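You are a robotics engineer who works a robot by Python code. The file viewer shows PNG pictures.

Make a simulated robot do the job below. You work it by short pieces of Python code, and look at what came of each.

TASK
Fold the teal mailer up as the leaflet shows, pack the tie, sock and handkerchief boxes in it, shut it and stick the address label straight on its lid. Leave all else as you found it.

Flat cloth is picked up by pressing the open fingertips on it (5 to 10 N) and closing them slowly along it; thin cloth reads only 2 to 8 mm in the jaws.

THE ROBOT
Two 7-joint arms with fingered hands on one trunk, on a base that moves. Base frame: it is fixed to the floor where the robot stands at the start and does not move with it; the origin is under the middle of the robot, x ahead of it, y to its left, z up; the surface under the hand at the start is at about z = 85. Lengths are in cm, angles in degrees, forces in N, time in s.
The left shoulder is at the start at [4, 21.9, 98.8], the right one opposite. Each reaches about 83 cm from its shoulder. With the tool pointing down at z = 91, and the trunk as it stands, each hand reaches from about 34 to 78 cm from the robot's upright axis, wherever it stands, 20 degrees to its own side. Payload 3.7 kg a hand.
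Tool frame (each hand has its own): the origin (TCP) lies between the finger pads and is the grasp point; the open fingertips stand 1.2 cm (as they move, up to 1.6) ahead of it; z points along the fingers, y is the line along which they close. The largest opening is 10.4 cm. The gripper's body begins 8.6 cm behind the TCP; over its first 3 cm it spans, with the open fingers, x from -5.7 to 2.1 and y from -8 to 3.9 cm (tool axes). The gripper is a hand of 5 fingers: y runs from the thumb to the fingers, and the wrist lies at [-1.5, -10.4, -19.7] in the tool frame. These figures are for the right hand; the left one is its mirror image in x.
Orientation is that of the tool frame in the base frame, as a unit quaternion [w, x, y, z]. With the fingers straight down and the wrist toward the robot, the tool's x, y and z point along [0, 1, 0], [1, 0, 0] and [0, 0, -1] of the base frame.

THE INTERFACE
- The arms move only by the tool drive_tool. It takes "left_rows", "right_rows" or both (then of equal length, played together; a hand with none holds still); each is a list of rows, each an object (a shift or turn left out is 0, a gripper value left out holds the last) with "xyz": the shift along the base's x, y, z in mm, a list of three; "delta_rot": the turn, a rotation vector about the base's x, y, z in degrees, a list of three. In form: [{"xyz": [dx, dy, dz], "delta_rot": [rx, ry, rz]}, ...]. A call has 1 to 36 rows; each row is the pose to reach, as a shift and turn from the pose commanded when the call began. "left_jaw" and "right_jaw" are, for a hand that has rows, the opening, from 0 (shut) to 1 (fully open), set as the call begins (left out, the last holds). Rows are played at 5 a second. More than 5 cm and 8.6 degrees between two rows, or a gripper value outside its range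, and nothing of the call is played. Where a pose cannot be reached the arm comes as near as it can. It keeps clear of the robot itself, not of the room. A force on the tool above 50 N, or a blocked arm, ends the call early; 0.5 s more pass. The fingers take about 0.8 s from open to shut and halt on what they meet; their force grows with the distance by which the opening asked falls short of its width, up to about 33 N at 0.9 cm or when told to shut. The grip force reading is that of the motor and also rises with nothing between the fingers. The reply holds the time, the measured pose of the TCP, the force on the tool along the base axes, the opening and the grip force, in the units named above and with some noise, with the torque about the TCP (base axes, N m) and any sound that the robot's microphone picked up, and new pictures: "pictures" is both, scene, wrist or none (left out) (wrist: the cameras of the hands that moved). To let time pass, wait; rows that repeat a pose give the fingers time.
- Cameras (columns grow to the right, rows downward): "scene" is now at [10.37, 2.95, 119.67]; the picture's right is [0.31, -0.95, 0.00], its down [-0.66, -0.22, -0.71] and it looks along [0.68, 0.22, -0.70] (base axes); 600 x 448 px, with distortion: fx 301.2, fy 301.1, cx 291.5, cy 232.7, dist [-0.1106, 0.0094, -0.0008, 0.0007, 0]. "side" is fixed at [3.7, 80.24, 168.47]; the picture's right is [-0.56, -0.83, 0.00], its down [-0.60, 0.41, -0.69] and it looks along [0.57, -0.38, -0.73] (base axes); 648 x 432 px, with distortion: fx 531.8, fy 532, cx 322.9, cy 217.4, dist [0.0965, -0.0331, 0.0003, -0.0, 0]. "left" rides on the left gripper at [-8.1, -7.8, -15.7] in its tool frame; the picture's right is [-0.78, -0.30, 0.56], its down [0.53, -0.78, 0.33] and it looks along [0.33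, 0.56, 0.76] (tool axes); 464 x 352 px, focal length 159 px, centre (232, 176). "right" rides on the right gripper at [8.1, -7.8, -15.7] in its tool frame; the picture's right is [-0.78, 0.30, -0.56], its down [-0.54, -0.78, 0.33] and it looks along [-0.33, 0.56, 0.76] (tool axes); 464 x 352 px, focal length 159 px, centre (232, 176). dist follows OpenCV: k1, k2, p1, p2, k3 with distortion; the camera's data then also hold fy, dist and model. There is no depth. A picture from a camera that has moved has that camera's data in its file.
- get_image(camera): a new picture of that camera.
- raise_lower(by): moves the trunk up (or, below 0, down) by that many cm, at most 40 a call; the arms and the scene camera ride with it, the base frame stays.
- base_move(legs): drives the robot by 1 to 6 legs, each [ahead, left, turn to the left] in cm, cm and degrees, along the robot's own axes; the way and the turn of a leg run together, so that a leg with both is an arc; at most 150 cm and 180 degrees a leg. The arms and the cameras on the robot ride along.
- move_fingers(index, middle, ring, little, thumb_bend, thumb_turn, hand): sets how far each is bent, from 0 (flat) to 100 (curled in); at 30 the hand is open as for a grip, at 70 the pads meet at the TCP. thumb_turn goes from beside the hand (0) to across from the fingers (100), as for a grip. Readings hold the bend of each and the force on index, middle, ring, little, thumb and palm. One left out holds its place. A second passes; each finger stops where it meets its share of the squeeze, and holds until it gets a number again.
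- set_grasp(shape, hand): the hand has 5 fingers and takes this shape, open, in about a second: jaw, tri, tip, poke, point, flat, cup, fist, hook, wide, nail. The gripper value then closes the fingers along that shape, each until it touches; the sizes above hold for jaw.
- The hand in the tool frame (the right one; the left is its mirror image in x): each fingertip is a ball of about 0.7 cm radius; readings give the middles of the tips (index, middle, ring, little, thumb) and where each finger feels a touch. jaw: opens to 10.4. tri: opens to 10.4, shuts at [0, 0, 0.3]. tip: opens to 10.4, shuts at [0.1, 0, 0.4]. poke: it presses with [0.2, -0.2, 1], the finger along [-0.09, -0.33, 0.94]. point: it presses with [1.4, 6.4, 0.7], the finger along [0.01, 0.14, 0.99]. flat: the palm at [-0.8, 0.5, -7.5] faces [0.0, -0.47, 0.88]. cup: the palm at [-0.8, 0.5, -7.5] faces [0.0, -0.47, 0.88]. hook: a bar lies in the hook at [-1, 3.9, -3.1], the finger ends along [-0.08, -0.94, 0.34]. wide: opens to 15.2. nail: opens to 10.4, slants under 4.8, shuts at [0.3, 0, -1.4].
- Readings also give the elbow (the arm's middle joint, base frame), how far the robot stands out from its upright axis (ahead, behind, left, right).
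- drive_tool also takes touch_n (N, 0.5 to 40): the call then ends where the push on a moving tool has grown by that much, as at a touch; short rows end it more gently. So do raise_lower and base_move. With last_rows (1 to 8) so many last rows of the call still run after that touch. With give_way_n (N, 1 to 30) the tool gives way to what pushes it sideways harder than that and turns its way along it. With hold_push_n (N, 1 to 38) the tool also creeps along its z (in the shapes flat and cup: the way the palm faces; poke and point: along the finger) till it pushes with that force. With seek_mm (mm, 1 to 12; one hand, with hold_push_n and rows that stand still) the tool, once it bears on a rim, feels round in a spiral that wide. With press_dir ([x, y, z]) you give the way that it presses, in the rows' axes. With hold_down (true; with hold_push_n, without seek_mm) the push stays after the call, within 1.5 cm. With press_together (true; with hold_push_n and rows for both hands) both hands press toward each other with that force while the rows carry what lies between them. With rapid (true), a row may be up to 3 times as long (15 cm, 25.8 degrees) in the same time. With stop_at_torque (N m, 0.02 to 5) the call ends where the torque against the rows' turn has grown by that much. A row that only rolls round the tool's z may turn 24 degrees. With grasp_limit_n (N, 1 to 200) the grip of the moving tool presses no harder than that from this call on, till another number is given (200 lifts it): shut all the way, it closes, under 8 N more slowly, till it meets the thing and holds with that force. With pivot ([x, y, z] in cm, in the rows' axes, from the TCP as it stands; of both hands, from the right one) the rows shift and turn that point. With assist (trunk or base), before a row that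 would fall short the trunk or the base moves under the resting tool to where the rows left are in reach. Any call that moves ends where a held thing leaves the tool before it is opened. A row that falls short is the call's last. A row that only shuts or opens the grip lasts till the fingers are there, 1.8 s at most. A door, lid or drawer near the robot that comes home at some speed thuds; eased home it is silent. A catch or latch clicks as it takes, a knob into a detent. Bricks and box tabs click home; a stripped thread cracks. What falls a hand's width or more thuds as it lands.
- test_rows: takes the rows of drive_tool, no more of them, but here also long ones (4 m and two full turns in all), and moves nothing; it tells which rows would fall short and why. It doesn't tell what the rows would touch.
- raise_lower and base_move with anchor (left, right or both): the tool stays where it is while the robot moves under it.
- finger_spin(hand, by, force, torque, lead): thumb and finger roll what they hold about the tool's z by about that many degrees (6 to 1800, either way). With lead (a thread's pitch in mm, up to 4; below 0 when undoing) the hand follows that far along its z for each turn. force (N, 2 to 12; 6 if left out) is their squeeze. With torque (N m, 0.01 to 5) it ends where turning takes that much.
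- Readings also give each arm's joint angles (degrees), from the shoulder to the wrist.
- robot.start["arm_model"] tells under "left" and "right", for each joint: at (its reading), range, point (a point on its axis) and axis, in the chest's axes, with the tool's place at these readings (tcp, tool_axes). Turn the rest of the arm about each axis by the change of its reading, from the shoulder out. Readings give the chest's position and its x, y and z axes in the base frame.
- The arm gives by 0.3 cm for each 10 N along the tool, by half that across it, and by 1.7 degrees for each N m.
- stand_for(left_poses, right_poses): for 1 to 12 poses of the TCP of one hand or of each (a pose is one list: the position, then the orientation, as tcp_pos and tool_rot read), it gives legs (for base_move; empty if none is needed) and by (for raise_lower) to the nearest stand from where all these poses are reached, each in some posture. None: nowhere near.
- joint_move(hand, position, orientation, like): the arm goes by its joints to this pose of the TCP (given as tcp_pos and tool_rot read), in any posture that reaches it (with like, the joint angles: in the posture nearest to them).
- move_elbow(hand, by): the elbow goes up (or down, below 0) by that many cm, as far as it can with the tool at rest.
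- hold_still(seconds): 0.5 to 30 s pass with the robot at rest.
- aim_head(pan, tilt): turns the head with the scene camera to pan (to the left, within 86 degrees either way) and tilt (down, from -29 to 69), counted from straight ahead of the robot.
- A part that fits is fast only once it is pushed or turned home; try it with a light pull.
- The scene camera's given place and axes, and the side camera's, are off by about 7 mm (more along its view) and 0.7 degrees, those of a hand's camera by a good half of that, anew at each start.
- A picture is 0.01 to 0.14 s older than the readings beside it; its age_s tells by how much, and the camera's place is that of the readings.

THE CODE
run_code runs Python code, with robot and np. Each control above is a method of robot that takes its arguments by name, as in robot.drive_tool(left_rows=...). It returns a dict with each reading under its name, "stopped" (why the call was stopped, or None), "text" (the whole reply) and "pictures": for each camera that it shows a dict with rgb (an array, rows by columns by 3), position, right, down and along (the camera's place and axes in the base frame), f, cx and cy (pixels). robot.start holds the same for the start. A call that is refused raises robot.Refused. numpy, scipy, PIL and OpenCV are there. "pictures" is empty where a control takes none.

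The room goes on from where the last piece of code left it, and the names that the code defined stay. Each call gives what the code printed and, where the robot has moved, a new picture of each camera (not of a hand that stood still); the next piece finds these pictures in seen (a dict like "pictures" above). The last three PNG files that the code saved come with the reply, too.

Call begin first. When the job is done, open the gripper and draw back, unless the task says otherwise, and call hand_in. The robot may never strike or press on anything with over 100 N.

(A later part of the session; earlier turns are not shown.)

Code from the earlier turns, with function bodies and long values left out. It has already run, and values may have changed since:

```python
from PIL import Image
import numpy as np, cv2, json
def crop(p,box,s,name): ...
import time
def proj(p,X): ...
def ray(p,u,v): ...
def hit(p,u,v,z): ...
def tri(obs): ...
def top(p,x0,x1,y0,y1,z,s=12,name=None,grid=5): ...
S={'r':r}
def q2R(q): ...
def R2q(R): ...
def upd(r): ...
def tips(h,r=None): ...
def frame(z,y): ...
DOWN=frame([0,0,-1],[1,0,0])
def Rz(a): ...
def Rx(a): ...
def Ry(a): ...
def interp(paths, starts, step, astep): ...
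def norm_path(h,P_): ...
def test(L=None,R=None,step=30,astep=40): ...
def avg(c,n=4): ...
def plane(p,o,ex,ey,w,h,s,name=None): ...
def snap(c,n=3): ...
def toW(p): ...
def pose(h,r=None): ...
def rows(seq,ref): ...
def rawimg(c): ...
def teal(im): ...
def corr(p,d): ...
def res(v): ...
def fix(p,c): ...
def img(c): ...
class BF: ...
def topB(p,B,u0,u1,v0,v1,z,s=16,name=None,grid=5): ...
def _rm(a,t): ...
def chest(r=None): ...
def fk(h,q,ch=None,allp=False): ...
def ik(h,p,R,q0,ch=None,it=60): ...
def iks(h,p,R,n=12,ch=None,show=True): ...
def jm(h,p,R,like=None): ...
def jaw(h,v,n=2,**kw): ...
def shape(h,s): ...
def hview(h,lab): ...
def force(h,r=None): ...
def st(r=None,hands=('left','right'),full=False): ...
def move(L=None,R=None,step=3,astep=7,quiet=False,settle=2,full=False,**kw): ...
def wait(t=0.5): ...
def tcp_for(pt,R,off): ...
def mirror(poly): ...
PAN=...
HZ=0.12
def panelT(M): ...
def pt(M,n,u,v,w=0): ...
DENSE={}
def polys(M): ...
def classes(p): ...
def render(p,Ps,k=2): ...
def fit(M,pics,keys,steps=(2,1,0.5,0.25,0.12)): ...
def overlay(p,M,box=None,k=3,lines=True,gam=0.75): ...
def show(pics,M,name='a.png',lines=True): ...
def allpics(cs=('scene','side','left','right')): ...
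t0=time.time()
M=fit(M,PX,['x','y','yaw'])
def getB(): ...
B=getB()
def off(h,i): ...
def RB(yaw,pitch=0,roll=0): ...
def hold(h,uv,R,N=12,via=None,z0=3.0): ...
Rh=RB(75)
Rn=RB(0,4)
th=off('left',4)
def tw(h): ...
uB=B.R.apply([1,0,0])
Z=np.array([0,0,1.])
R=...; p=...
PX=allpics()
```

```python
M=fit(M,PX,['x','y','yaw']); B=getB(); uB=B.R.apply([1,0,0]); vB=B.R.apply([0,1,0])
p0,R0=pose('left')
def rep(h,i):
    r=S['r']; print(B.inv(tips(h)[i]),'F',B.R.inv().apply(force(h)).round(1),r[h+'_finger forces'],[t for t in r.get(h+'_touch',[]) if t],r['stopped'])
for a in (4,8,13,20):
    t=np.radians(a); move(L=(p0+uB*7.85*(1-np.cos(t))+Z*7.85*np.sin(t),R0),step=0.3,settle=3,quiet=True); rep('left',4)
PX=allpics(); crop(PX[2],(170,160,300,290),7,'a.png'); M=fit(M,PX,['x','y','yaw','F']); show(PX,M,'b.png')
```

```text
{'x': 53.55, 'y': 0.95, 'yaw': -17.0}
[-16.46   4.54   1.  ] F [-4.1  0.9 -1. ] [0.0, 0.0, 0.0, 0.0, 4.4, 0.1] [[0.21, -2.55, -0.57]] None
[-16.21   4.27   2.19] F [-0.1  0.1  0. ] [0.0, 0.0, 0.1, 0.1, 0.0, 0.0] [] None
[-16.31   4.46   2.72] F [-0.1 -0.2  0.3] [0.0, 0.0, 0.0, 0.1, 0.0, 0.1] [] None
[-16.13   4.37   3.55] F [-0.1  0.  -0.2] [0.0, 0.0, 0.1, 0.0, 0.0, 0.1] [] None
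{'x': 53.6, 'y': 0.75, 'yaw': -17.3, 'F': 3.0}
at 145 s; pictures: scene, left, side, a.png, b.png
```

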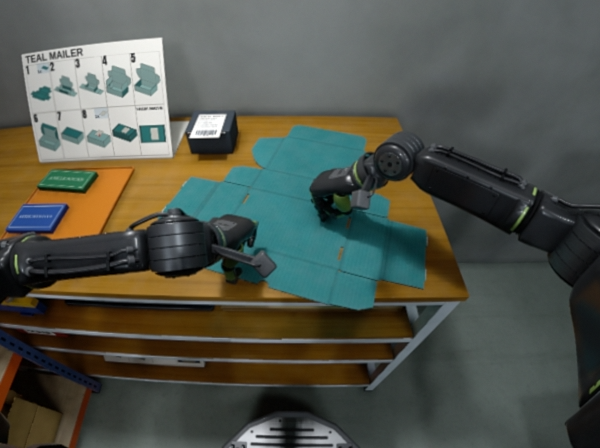

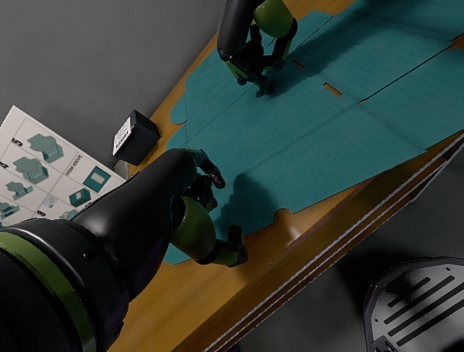

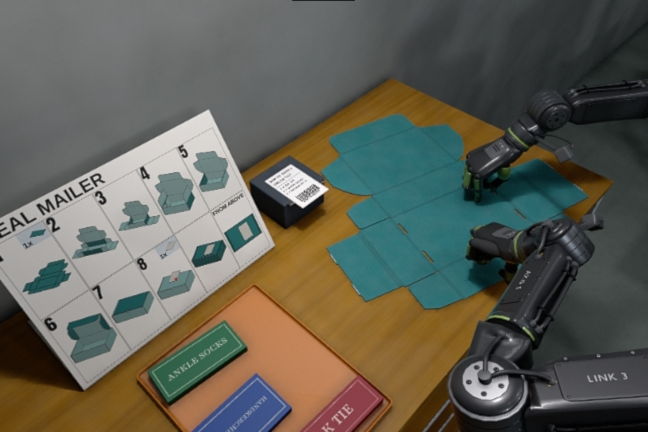

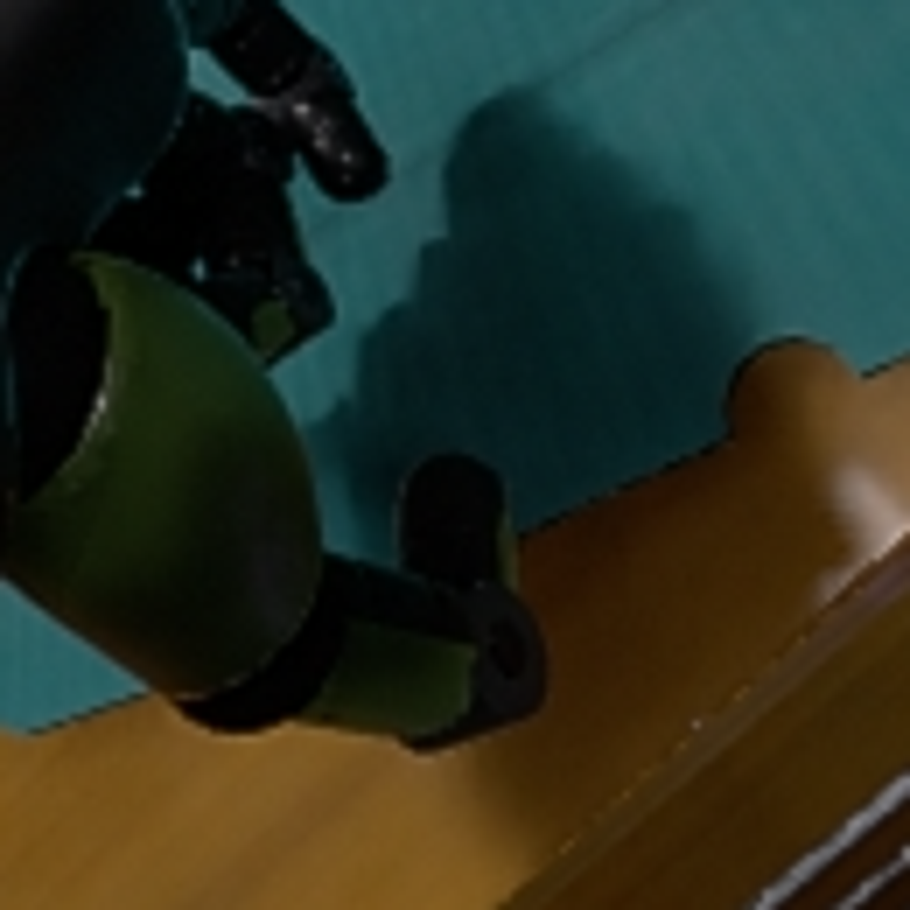

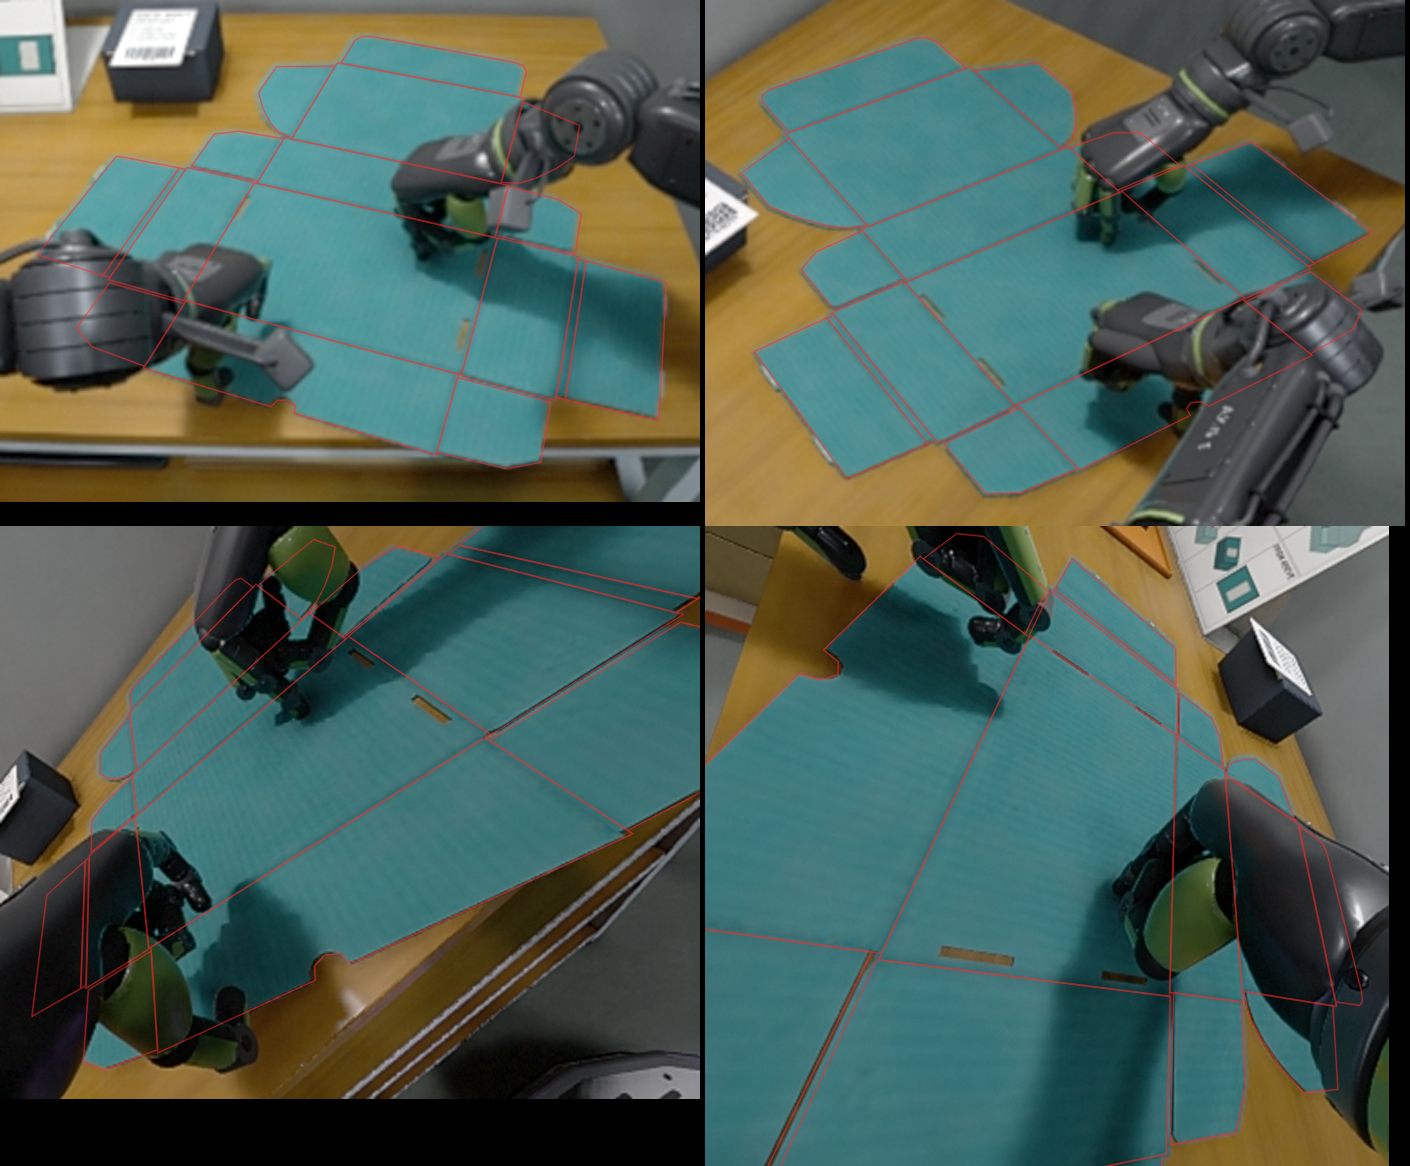

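```python
B=getB(); uB=B.R.apply([1,0,0]); vB=B.R.apply([0,1,0])
Rn=RB(0,10); th=off('left',4)
move(L=[(tcp_for(B(-17.4,5,3),Rn,th),Rn),(tcp_for(B(-17.3,5,1.6),Rn,th),Rn)],quiet=True)
move(L=(tcp_for(B(-17.3,5,0.2),Rn,th),Rn),step=0.3,touch_n=2,settle=0,quiet=True); wait(); rep('left',4)
p,R=pose('left')
move(L=(p+uB*0.5,R),step=0.2,hold_push_n=1.5,press_dir=[0,0,-1],settle=3,quiet=True); rep('left',4)
p,R=pose('left')
move(L=(p,R),hold_push_n=4.5,press_dir=uB,settle=10,quiet=True); rep('left',4)
p,R=pose('left')
move(L=(p+Z*1.2,R),step=0.1,hold_push_n=4.5,press_dir=uB,settle=2,quiet=True); rep('left',4)
PX=allpics(); crop(PX[2],(170,160,300,290),7,'a.png'); M=fit(M,PX,['x','y','yaw','F']); show(PX,M,'b.png')
```

```text
[-17.14   4.91   0.97] F [-0.   0.   0.2] [0.0, 0.0, 0.1, 0.0, 0.3, 0.0] [] None
[-16.87   4.93   0.84] F [-0.6  0.2  1.4] [0.0, 0.0, 0.0, 0.0, 2.9, 0.1] [[0.18, -3.25, -0.76]] None
[-16.82   4.91   0.85] F [-4.  -0.1  3.4] [0.0, 0.0, 0.1, 0.0, 8.3, 0.0] [[0.34, -3.02, -0.71]] None
[-16.34   4.96   1.83] F [-0.4 -0.1  0.1] [0.0, 0.0, 0.1, 0.1, 0.0, 0.0] [] None
{'x': 53.65, 'y': 0.86, 'yaw': -17.6, 'F': 2.0}
at 155 s; pictures: scene, left, side, a.png, b.png
```

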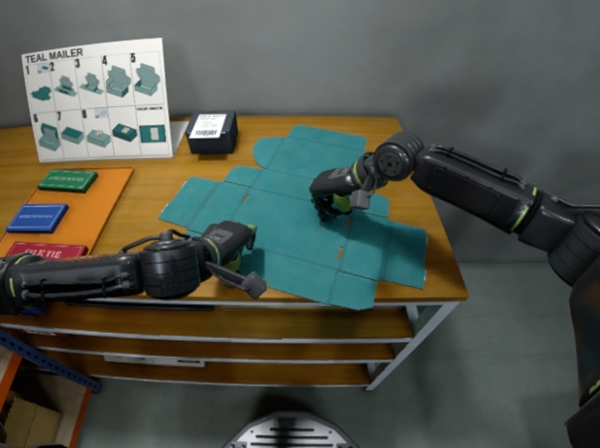

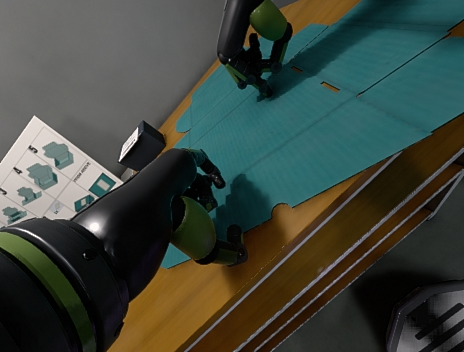

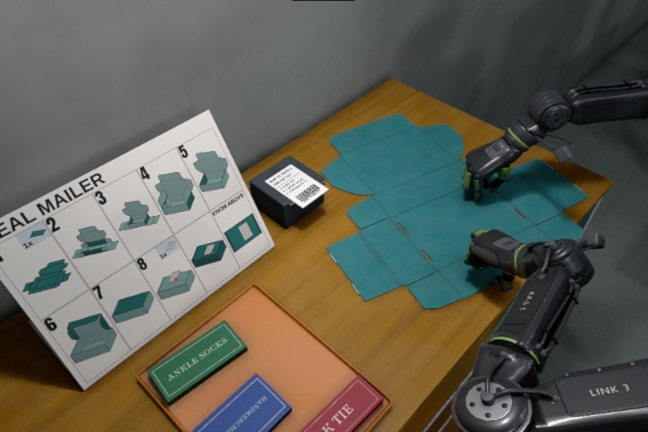

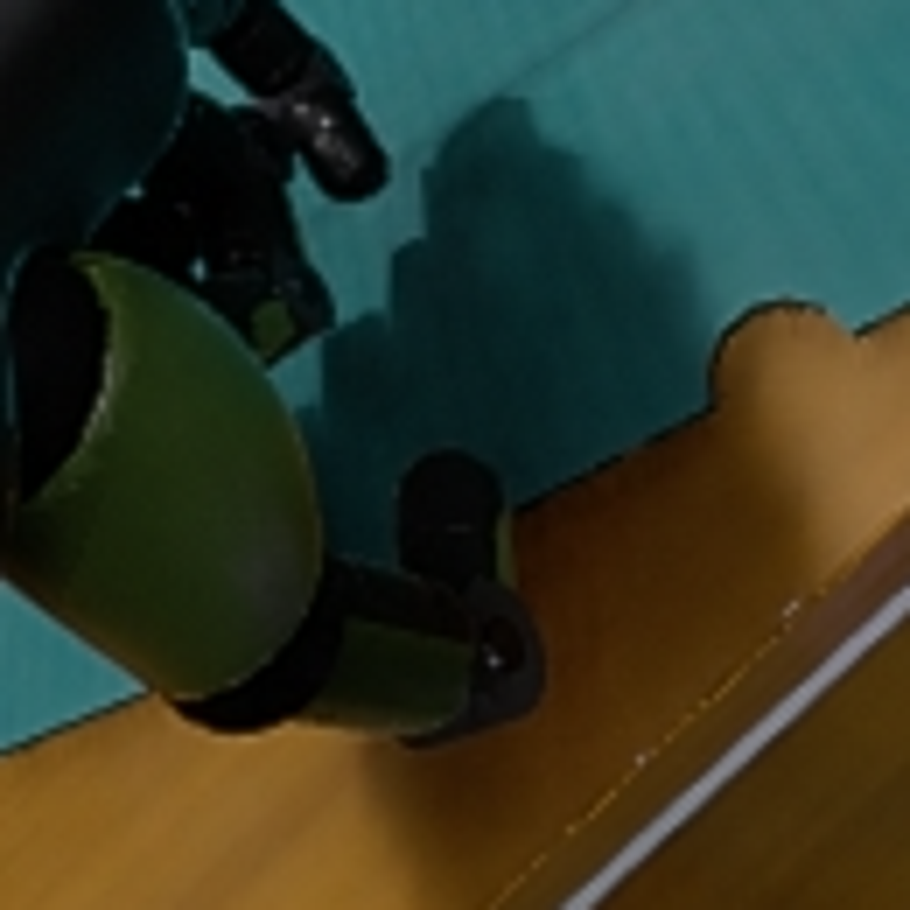

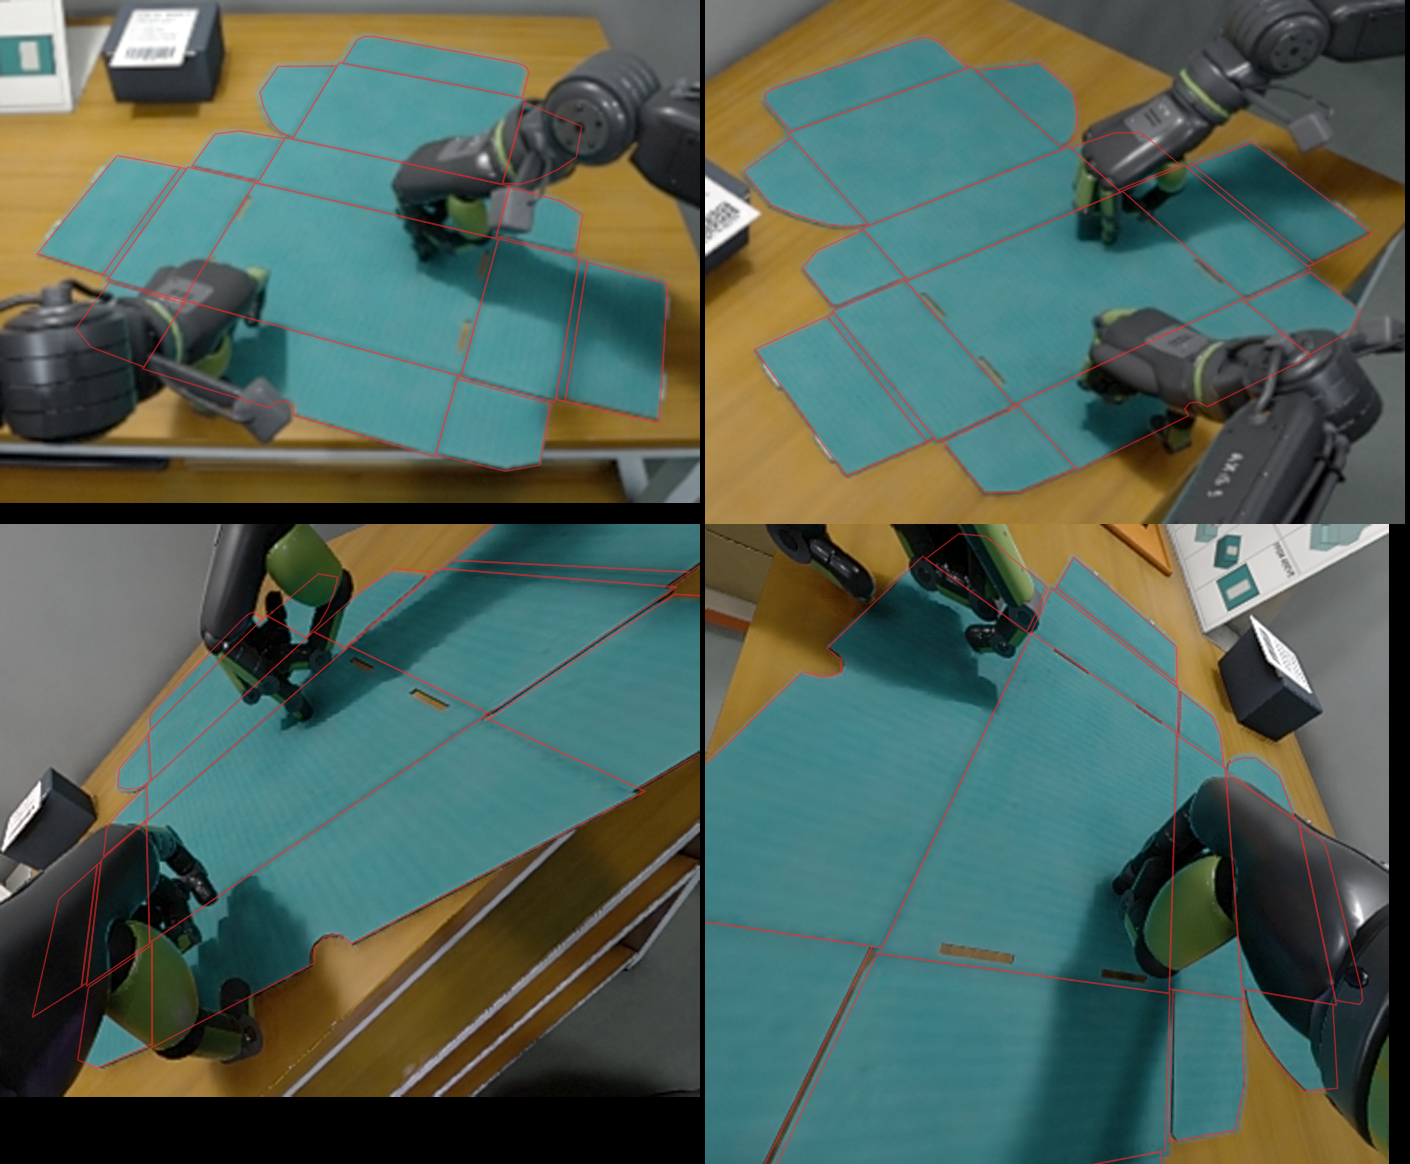

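```python
def up(h,dz=6,**kw):
    p,R=pose(h); return move(**{'L' if h=='left' else 'R':(p+Z*dz,R)},quiet=True,**kw)
up('left',8); up('right',5)
shape('left','poke'); B=getB()
hold('right',(13,-17),RB(40),N=10)
Rp=Rz(-15)*DOWN; o=off('left',0); print(o)
move(L=[([52,20,98],Rp),(tcp_for(B(9.6,24.5,4),Rp,o),Rp)],full=True)
move(L=(tcp_for(B(9.6,24.5,0.2),Rp,o),Rp),step=0.4,touch_n=2,settle=0,quiet=True); wait(); rep('left',0)
```

```text
> right_still pressing with: 10
  > right_touch: [[0.72, -0.52, 0.77], -, -, -, -]
right p [ 60.93 -19.41  86.2 ] z [ 0. -0. -1.] y [0.93 0.38 0.  ] F [1.6 0.1 7.1] w 0.01 ff [8.3, 0.0, 0.0, 0.0, 0.0, 0.1]
   j [74.4, 42.4, -81.5, 82.7, 65.1, -51.2, 22.7] elb [ 28. -42. 108.] bend [74.0, 93.0, 95.0, 96.0, 100.0, 100.0] tips [[60.1, -19.4, 86.1], [60.9, -20.4, 90.9], [61.2, -22.0, 91.7], [61.6, -23.1, 92.5], [60.4, -19.0, 90.3]]
[-0.23  0.17  0.28]
  > right_still pressing with: 10
  > right_touch: [[0.57, -0.59, 0.74], -, -, -, -]
left p [70.07 21.36 89.35] z [-0.  0. -1.] y [ 0.97 -0.26 -0.  ] F [0.5 0.1 0. ] w 0.0 ff [0.0, 0.1, 0.0, 0.0, 0.1, 0.0]
   j [76.4, 27.7, -71.1, 52.4, 67.2, -55.6, 9.2] elb [ 32.  35. 109.] bend [71.0, 93.0, 95.0, 96.0, 100.0, 100.0] tips [[70.2, 21.1, 89.1], [69.9, 22.4, 94.0], [70.0, 24.0, 94.8], [70.2, 25.3, 95.4], [69.7, 20.8, 93.5]]
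[ 9.5  24.64  0.66] F [0.1 0.  0.4] [0.8, 0.0, 0.1, 0.0, 0.1, 0.1] [[-0.47, 0.39, 1.09]] None
at 172 s; pictures: scene, right, left, side
```

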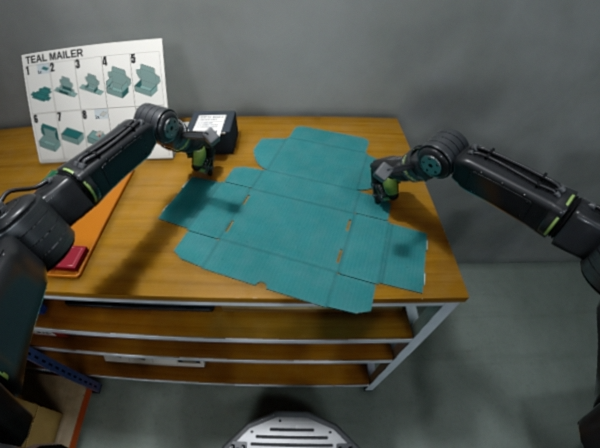

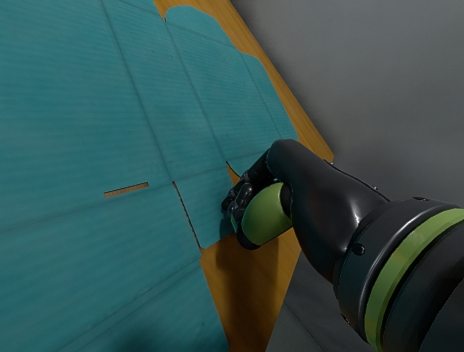

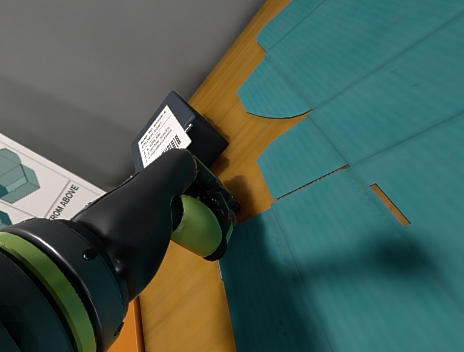

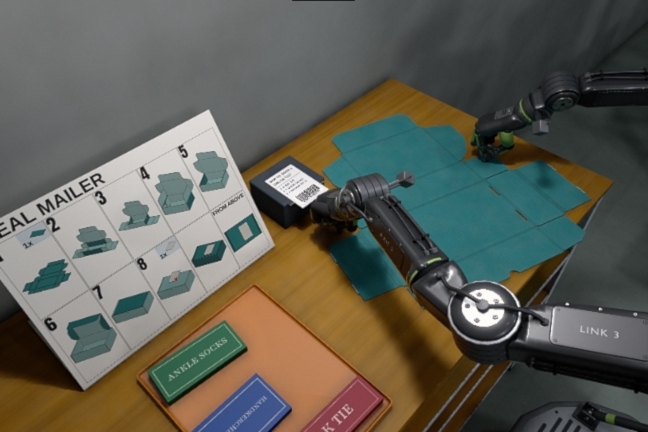

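```python
piv=tips('right')[0]; p,R=pose('left'); c0=B(8.2,24.5,0); c0[2]=tips('left')[0][2]; o=off('left',0)
path=[(tcp_for(piv+Rz(a).apply(c0-piv),R,o),R) for a in (0,4,8,12,15,17.6)]
move(L=path,step=0.6,hold_push_n=2,press_dir=[0,0,-1],quiet=True); rep('left',0)
up('left',5)
c=piv+Rz(17.6).apply(B.o-piv); M.update(x=c[0],y=c[1],yaw=0,F=0)
PX=allpics(); M=fit(M,PX,['x','y','yaw','F']); show(PX,M,'b.png')
```

```text
[-4.18 21.42  0.95] F [0.9 0.7 3.1] [3.7, 0.0, 0.0, 0.0, 0.0, 0.0] [[-0.39, 0.37, 0.96]] None
{'x': np.float64(47.61), 'y': np.float64(-1.79), 'yaw': -1.8, 'F': 2.96}
at 179 s; pictures: scene, left, side, b.png
```

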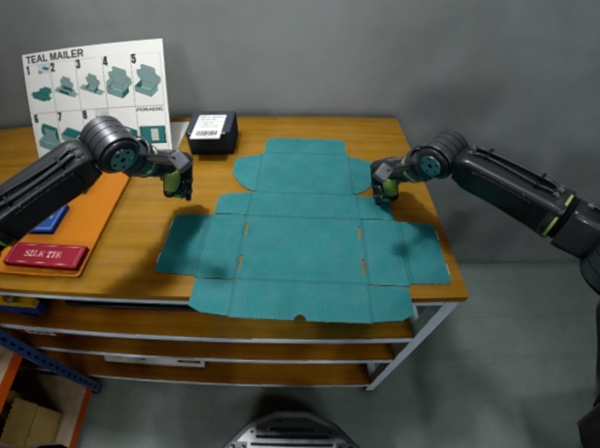

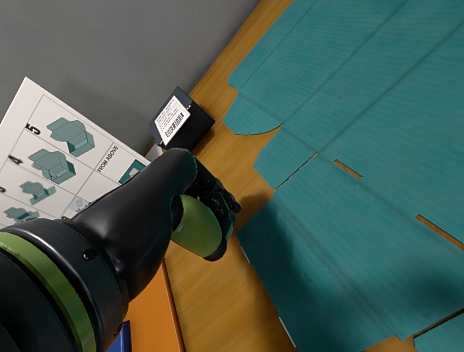

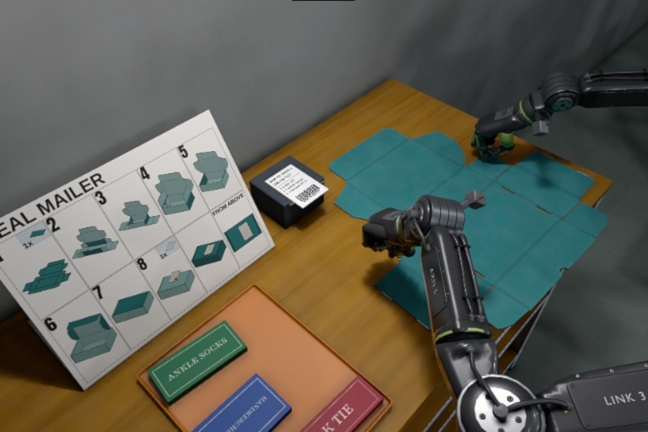

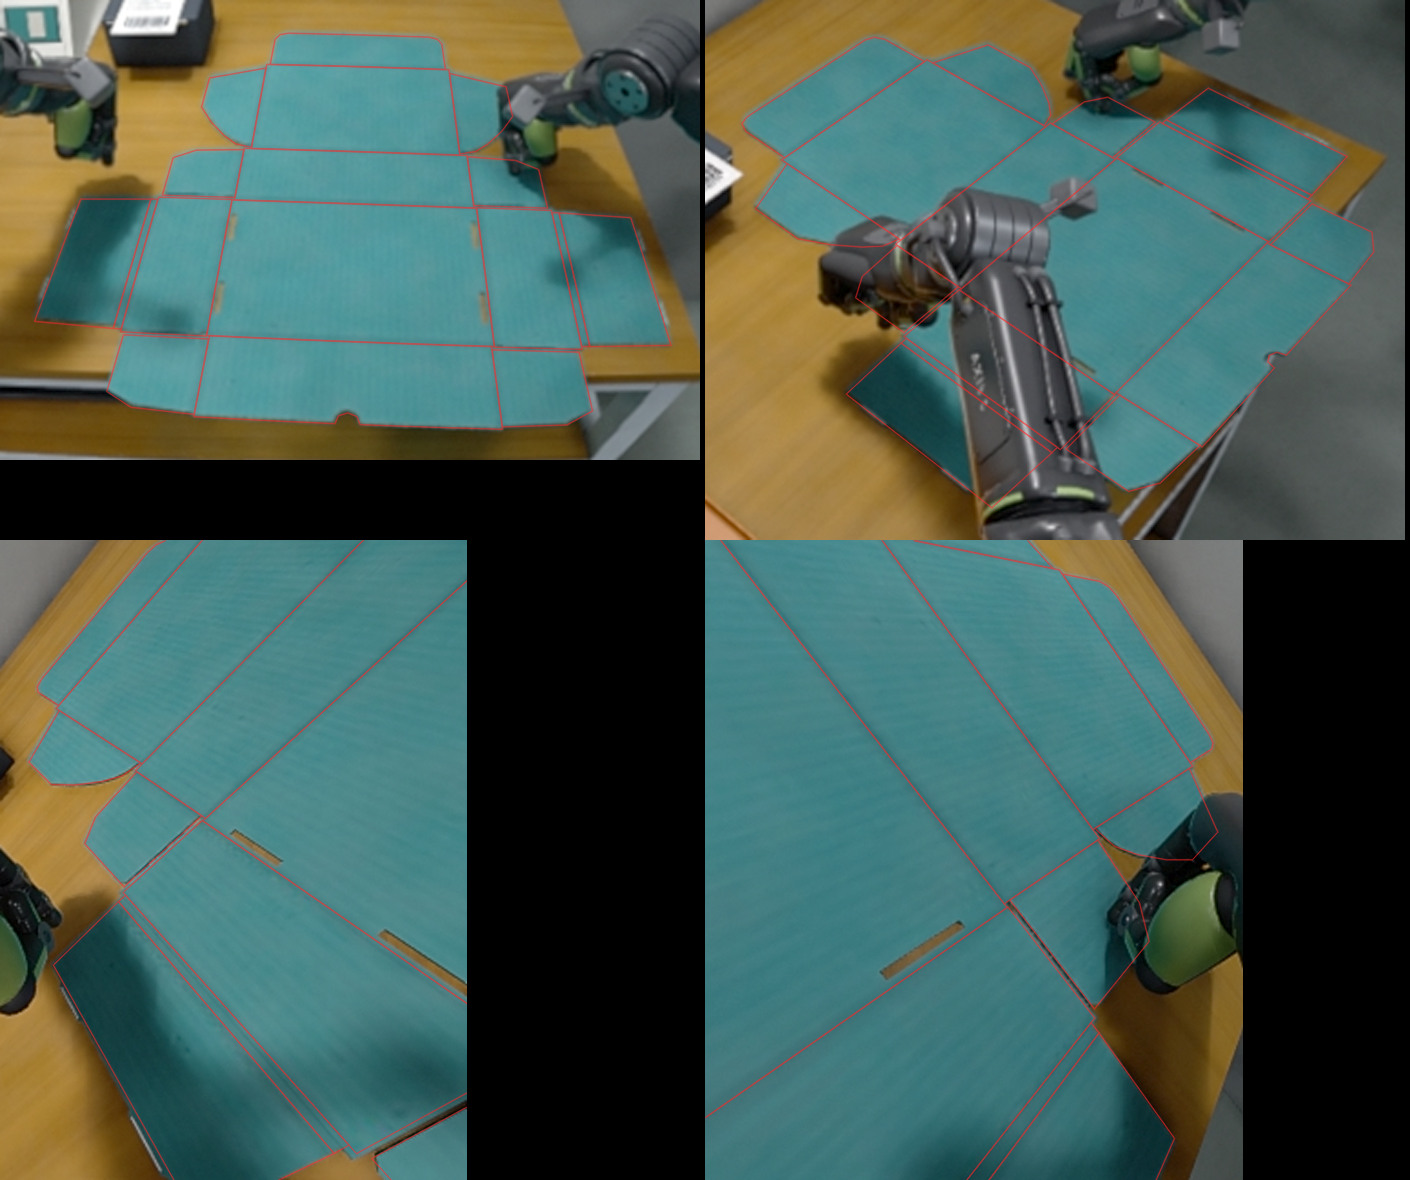

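```python
up('right',6)
move(L=([52,20,99],Rz(-30)*DOWN),R=([52,-26,99],Rz(30)*DOWN),quiet=True)
r=upd(robot.base_move(legs=[[-10,0,0]])); print(r['robot x, y, heading']); st(full=True)
r=upd(robot.aim_head(pan=0,tilt=45))
shape('right','flat'); jaw('right',1,4); print(S['r']['right_fingertips'])
B=getB()
def onpanel(n,u,v,w,**ang):
    N=dict(M); N.update(ang); return pt(N,n,u,v,w)
mid=off('right',1)
def fw(a): 
    R=RB(35,np.interp(a,[0,60,135],[28,20,0])); return (tcp_for(onpanel('F',-14.2,-5,-0.85,F=a),R,mid),R)
q=S['r']['right_joint angles']
for a in (-15,0,45,90,135):
    q,e=ik('right',*fw(a),q); print(a,q.round(0),round(e,2),fk('right',q,None,True)[2][[3,5]].round(0).tolist())
```

```text
[-9.86, -1.96, 12.5]
left p [42.06 20.07 99.05] z [ 0. -0. -1.] y [ 0.86 -0.51  0.  ] F [ 0.3 -0.3  0.6] w 0.0 ff [0.1, 0.0, 0.0, 0.1, 0.1, 0.0]
   j [74.4, 54.3, -62.6, 106.0, 73.3, -71.0, 18.8] elb [ 13.  46. 111.] bend [71.0, 93.0, 95.0, 96.0, 100.0, 100.0] tips [[41.9, 19.8, 98.7], [42.2, 21.2, 103.7], [42.7, 22.6, 104.5], [43.2, 23.8, 105.1], [41.4, 19.8, 103.1]]
right p [ 41.89 -25.96  99.03] z [-0. -0. -1.] y [ 0.87  0.5  -0.  ] F [ 0.6 -0.3  0.7] w 0.01 ff [0.0, 0.1, 0.0, 0.0, 0.1, 0.0]
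   j [82.1, 63.0, -73.1, 103.5, 81.9, -64.0, 11.2] elb [ 10. -49. 114.] bend [71.0, 93.0, 95.0, 96.0, 100.0, 100.0] tips [[41.8, -25.7, 98.8], [42.0, -26.9, 103.8], [42.5, -28.5, 104.6], [43.0, -29.5, 105.3], [41.4, -25.6, 103.2]]
[[1.22, 9.55, -2.43], [-1.05, 10.59, -1.84], [-3.13, 9.81, -2.36], [-5.49, 7.59, -3.6], [3.97, 5.74, -4.69]]
-15 [ 10.  55. -63. 125. -28. -34.  71.] 0.0 [[-1.0, -47.0, 96.0], [11.0, -21.0, 89.0]]
0 [  7.  55. -59. 129. -24. -35.  65.] 0.0 [[-2.0, -47.0, 96.0], [11.0, -21.0, 90.0]]
45 [ 19.  58. -58. 138.   1. -47.  53.] 0.0 [[1.0, -48.0, 98.0], [13.0, -21.0, 98.0]]
90 [ 39.  55. -60. 136.  29. -61.  44.] 0.0 [[7.0, -47.0, 100.0], [18.0, -20.0, 104.0]]
135 [ 59.  49. -69. 123.  50. -68.  39.] 0.0 [[13.0, -45.0, 104.0], [26.0, -19.0, 108.0]]
at 186 s; pictures: scene, right, left, side
```

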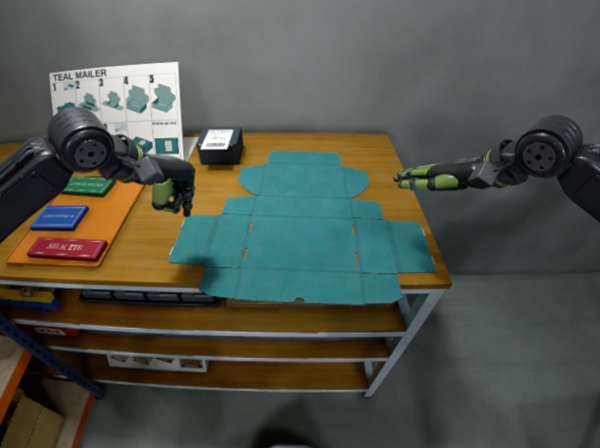

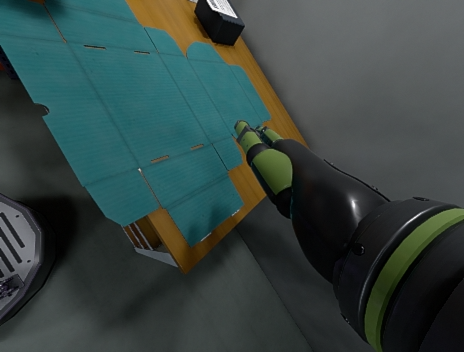

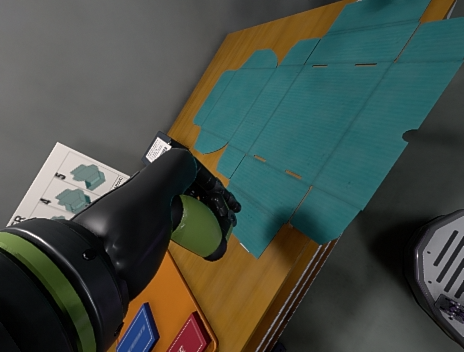

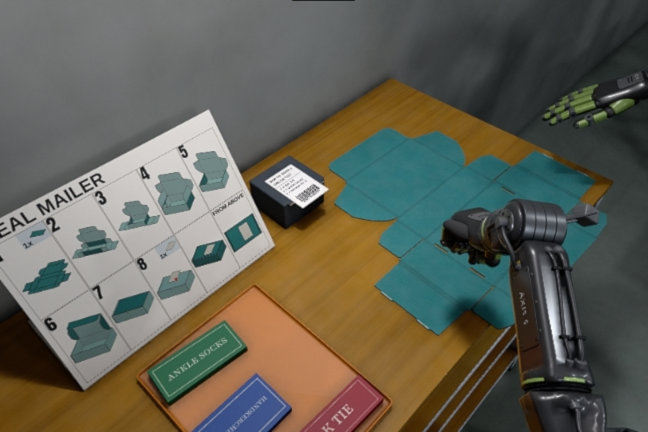

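```python
hold('left',(3,6),RB(-70),N=12,via=[([48,10,97],RB(-55))])
def fw(a,u=-14.2): 
    R=RB(35,np.interp(a,[0,60,135],[28,20,0])); return (tcp_for(onpanel('F',u,-4,-0.85,F=a),R,mid),R)
R=RB(35,28)
move(R=[(tcp_for(B(-19,-8,10),R,mid),R),(tcp_for(B(-19,-6,-2.5),R,mid),R),(tcp_for(B(-14.2,-4,-2.5),R,mid),R)],step=2,full=True)
def rep2(h,i):
    r=S['r']; print(B.inv(tips(h)[i]),'F',B.R.inv().apply(force(h)).round(1),r[h+'_finger forces'],r['stopped'], [l for l in r['text'].split('\n') if 'reach' in l or 'sound' in l or 'heard' in l or 'click' in l])
if not S['r']['stopped']:
  for a in (5,20,40,60):
    move(R=fw(a),step=0.8,settle=4,quiet=True); rep2('right',1)
PX=allpics(); M['F']=60; M=fit(M,PX,['x','y','yaw','F']); show(PX,M,'b.png')
```

```text
> left_still pressing with: 12
  > left_touch: [[-0.59, 0.13, 0.97], -, -, -, -]
left p [51.24  4.   86.28] z [ 0.   -0.01 -1.  ] y [ 0.31 -0.95  0.01] F [ 0.4 -1.1 10.7] w 0.0 ff [12.4, 0.0, 0.1, 0.0, 0.1, 0.1]
   j [70.7, 16.3, -66.1, 53.6, 89.6, -64.4, -44.3] elb [ 23.  29. 105.] bend [72.0, 93.0, 95.0, 96.0, 100.0, 100.0] tips [[51.0, 3.9, 86.0], [52.1, 4.8, 90.9], [53.4, 5.5, 91.7], [54.6, 6.1, 92.3], [50.6, 4.2, 90.4]]
  > left_still pressing with: 12
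  > left_touch: [[-0.45, 0.25, 0.95], -, -, -, -]
  > right hand out of reach, approached as far as the arm can: row 10 (row 10: joint 4 at its end (1 is at the shoulder); short by 1.4 cm and 1.0 degrees)
right p [ 27.85 -17.31  92.15] z [ 0.27  0.17 -0.95] y [0.81 0.5  0.32] F [ 0.3 -1.   0.7] w 9.59 ff [0.1, 0.0, 0.0, 0.0, 0.0, 0.0]
   j [57.3, 79.0, -75.8, 143.7, 30.1, -41.5, 54.1] elb [  1. -53. 111.] bend [0.0, 0.0, 0.0, 0.0, 70.0, 0.0] tips [[34.2, -11.9, 97.5], [36.4, -13.2, 97.3], [36.8, -15.5, 97.5], [35.9, -18.8, 97.9], [29.1, -11.9, 98.5]]
[-14.24  -4.02   0.81] F [ 1.8 -4.2  9.6] [1.1, 3.6, 2.1, 3.8, 0.0, 0.0] None []
[-14.26  -4.01   0.83] F [ 0.9 -2.2  5.2] [2.5, 2.2, 0.9, 0.1, 0.1, 0.0] None []
[-13.52  -3.85   2.23] F [-0.1 -0.1  0.1] [0.0, 0.0, 0.0, 0.0, 0.0, 0.1] None []
[-12.13  -4.25   4.75] F [ 0.1 -0.2 -0.2] [0.0, 0.0, 0.1, 0.0, 0.0, 0.0] None []
{'x': np.float64(47.71), 'y': np.float64(-1.89), 'yaw': -2.0, 'F': 0.52}
at 208 s; pictures: scene, right, left, side, b.png
```

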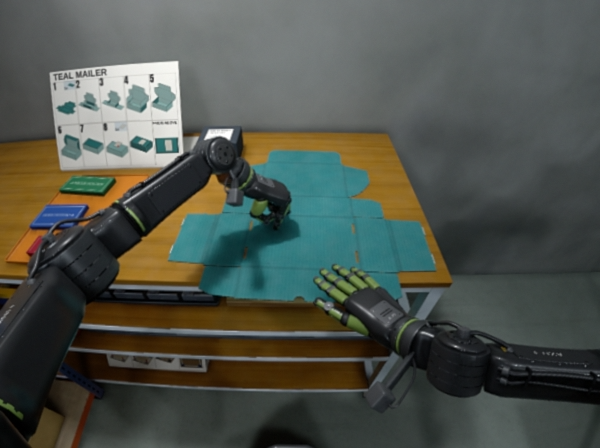

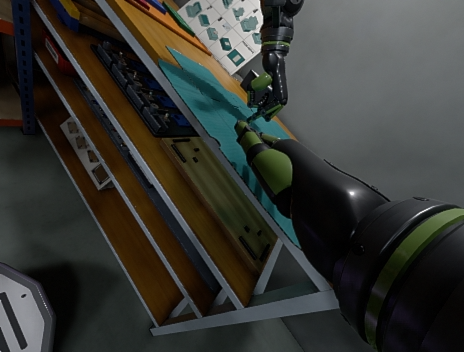

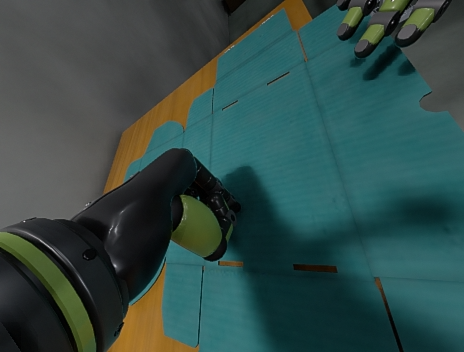

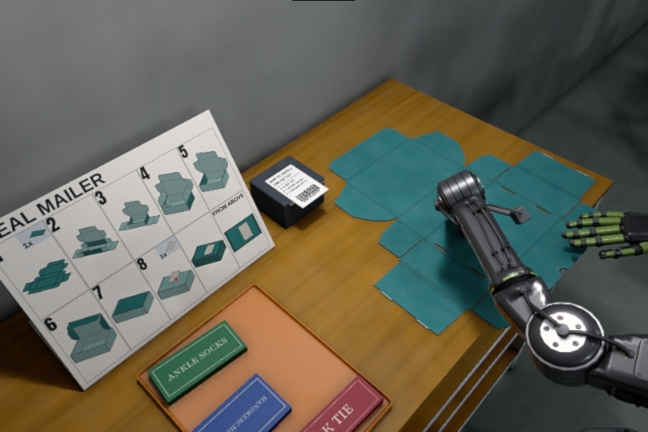

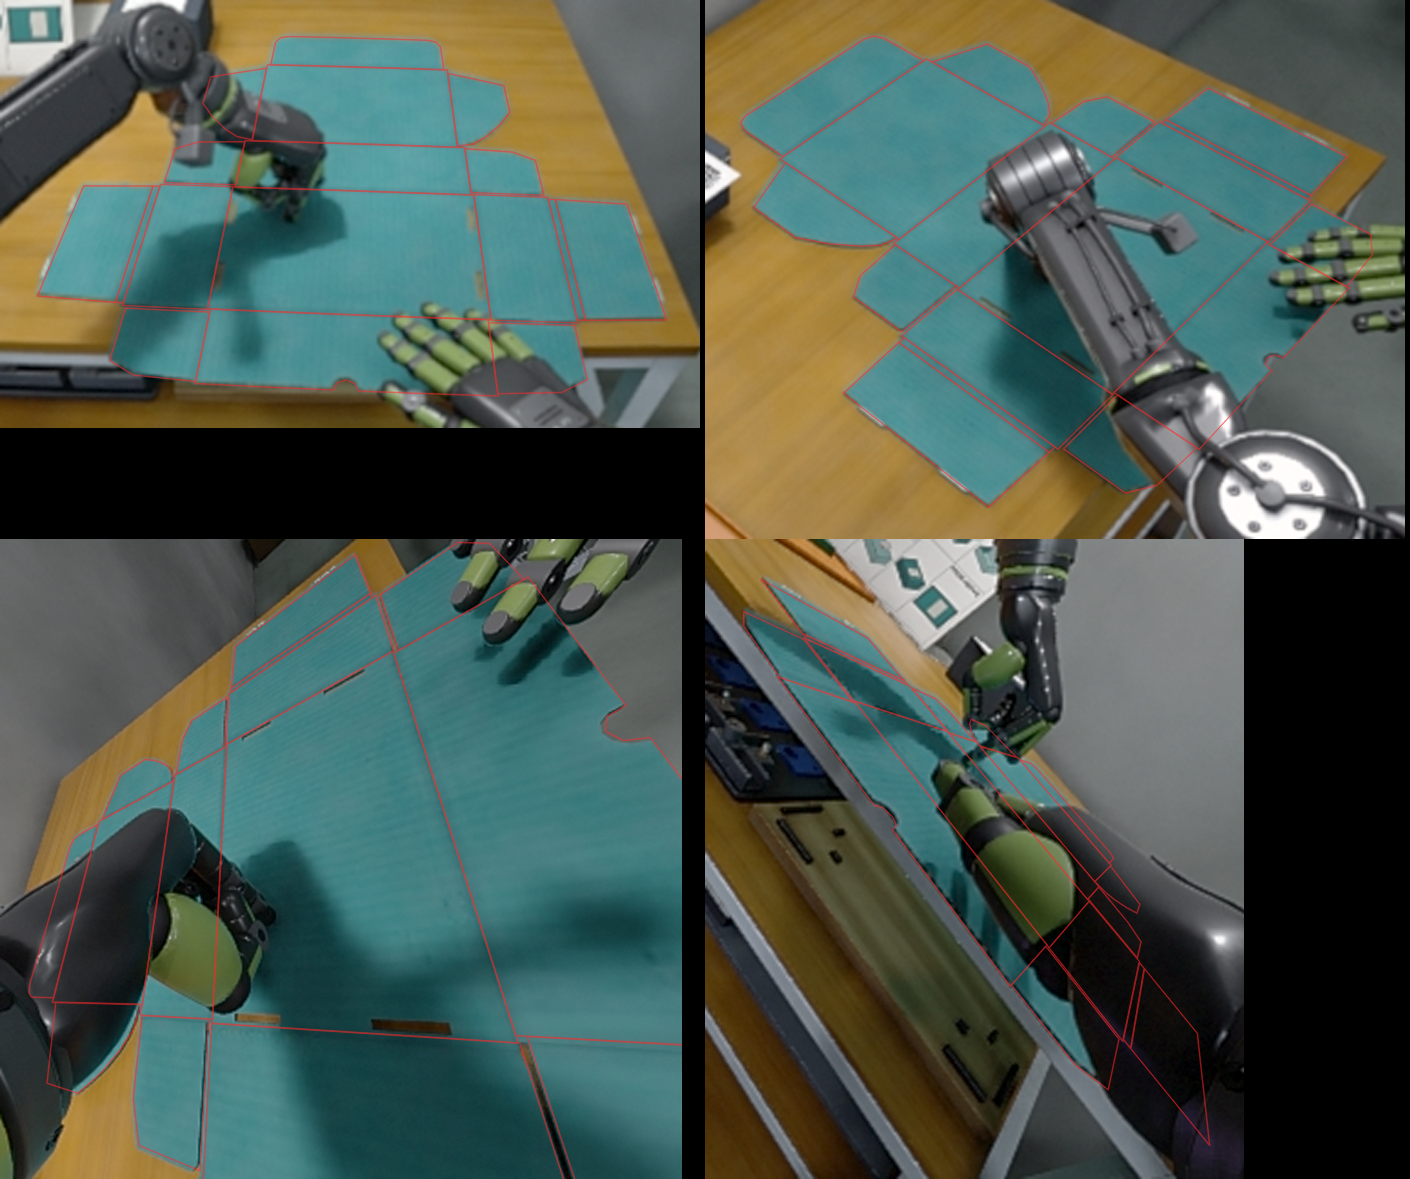

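```python
_move=move
def move(L=None,R=None,strict=True,**kw):
    r=_move(L=L,R=R,**kw)
    if strict and ('out of reach' in r['text'] or (r['stopped'] and 'touch_n' not in kw)):
        st(r,full=True); raise Exception('move fell short or stopped')
    return r
def test(L=None,R=None,step=8,astep=20):
    paths={}
    if L is not None: paths['left']=norm_path('left',L)
    if R is not None: paths['right']=norm_path('right',R)
    ref={h:pose(h) for h in paths}; seq=interp(paths,ref,step,astep)
    r=robot.test_rows(**{h+'_rows':rows(seq[h],ref[h]) for h in paths})
    ok='every row is in reach' in r['text']
    if not ok: print(r['text'])
    return ok
M['F']=0; B=getB()
R=RB(30,32)
path=[(tcp_for(B(-18.3,-4,3),R,mid),R),(tcp_for(B(-18.3,-4,-2.8),R,mid),R),(tcp_for(B(-14.2,-4,-2.8),R,mid),R)]
if test(R=path):
    move(R=path,step=1.5,full=True)
    for a in (5,20,40,60):
        move(R=fw(a),step=0.8,settle=4,quiet=True); rep2('right',1)
    PX=allpics(); M['F']=60; M=fit(M,PX,['x','y','yaw','F']); show(PX,M,'b.png')
```

```text
> left_still pressing with: 12
  > left_touch: [[-0.49, 0.49, 1.06], -, -, -, -]
right p [25.78 -8.03 74.86] z [ 0.46  0.24 -0.85] y [0.75 0.4  0.52] F [-0.2  0.2  0. ] w 0.01 ff [0.0, 0.1, 0.0, 0.0, 0.0, 0.1]
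   j [22.5, 51.1, -82.8, 122.8, -44.7, -47.2, 89.6] elb [  2. -45.  95.] bend [2.0, 1.0, 0.0, 0.0, 70.0, 0.0] tips [[31.4, -3.9, 81.4], [33.3, -5.1, 81.5], [33.6, -7.6, 82.0], [32.3, -10.8, 81.9], [26.0, -3.4, 81.8]]
[-14.22  -4.29  -0.71] F [-1.3 -0.9 -2.5] [0.1, 0.0, 2.5, 0.0, 0.1, 0.1] None []
[-14.37  -4.21   0.56] F [-0.3 -1.5 -3.4] [0.0, 0.0, 2.8, 0.0, 0.0, 0.0] None []
[-13.56  -3.92   2.94] F [-2.6 -1.5 -3.8] [0.0, 0.0, 4.1, 0.0, 0.1, 0.0] None []
[-11.96  -4.05   4.36] F [-4.2 -1.1 -3.9] [0.0, 0.1, 5.3, 0.0, 0.0, 0.1] None []
{'x': np.float64(48.05), 'y': np.float64(-2.49), 'yaw': 1.0, 'F': 44.52}
at 219 s; pictures: scene, left, side, b.png
```

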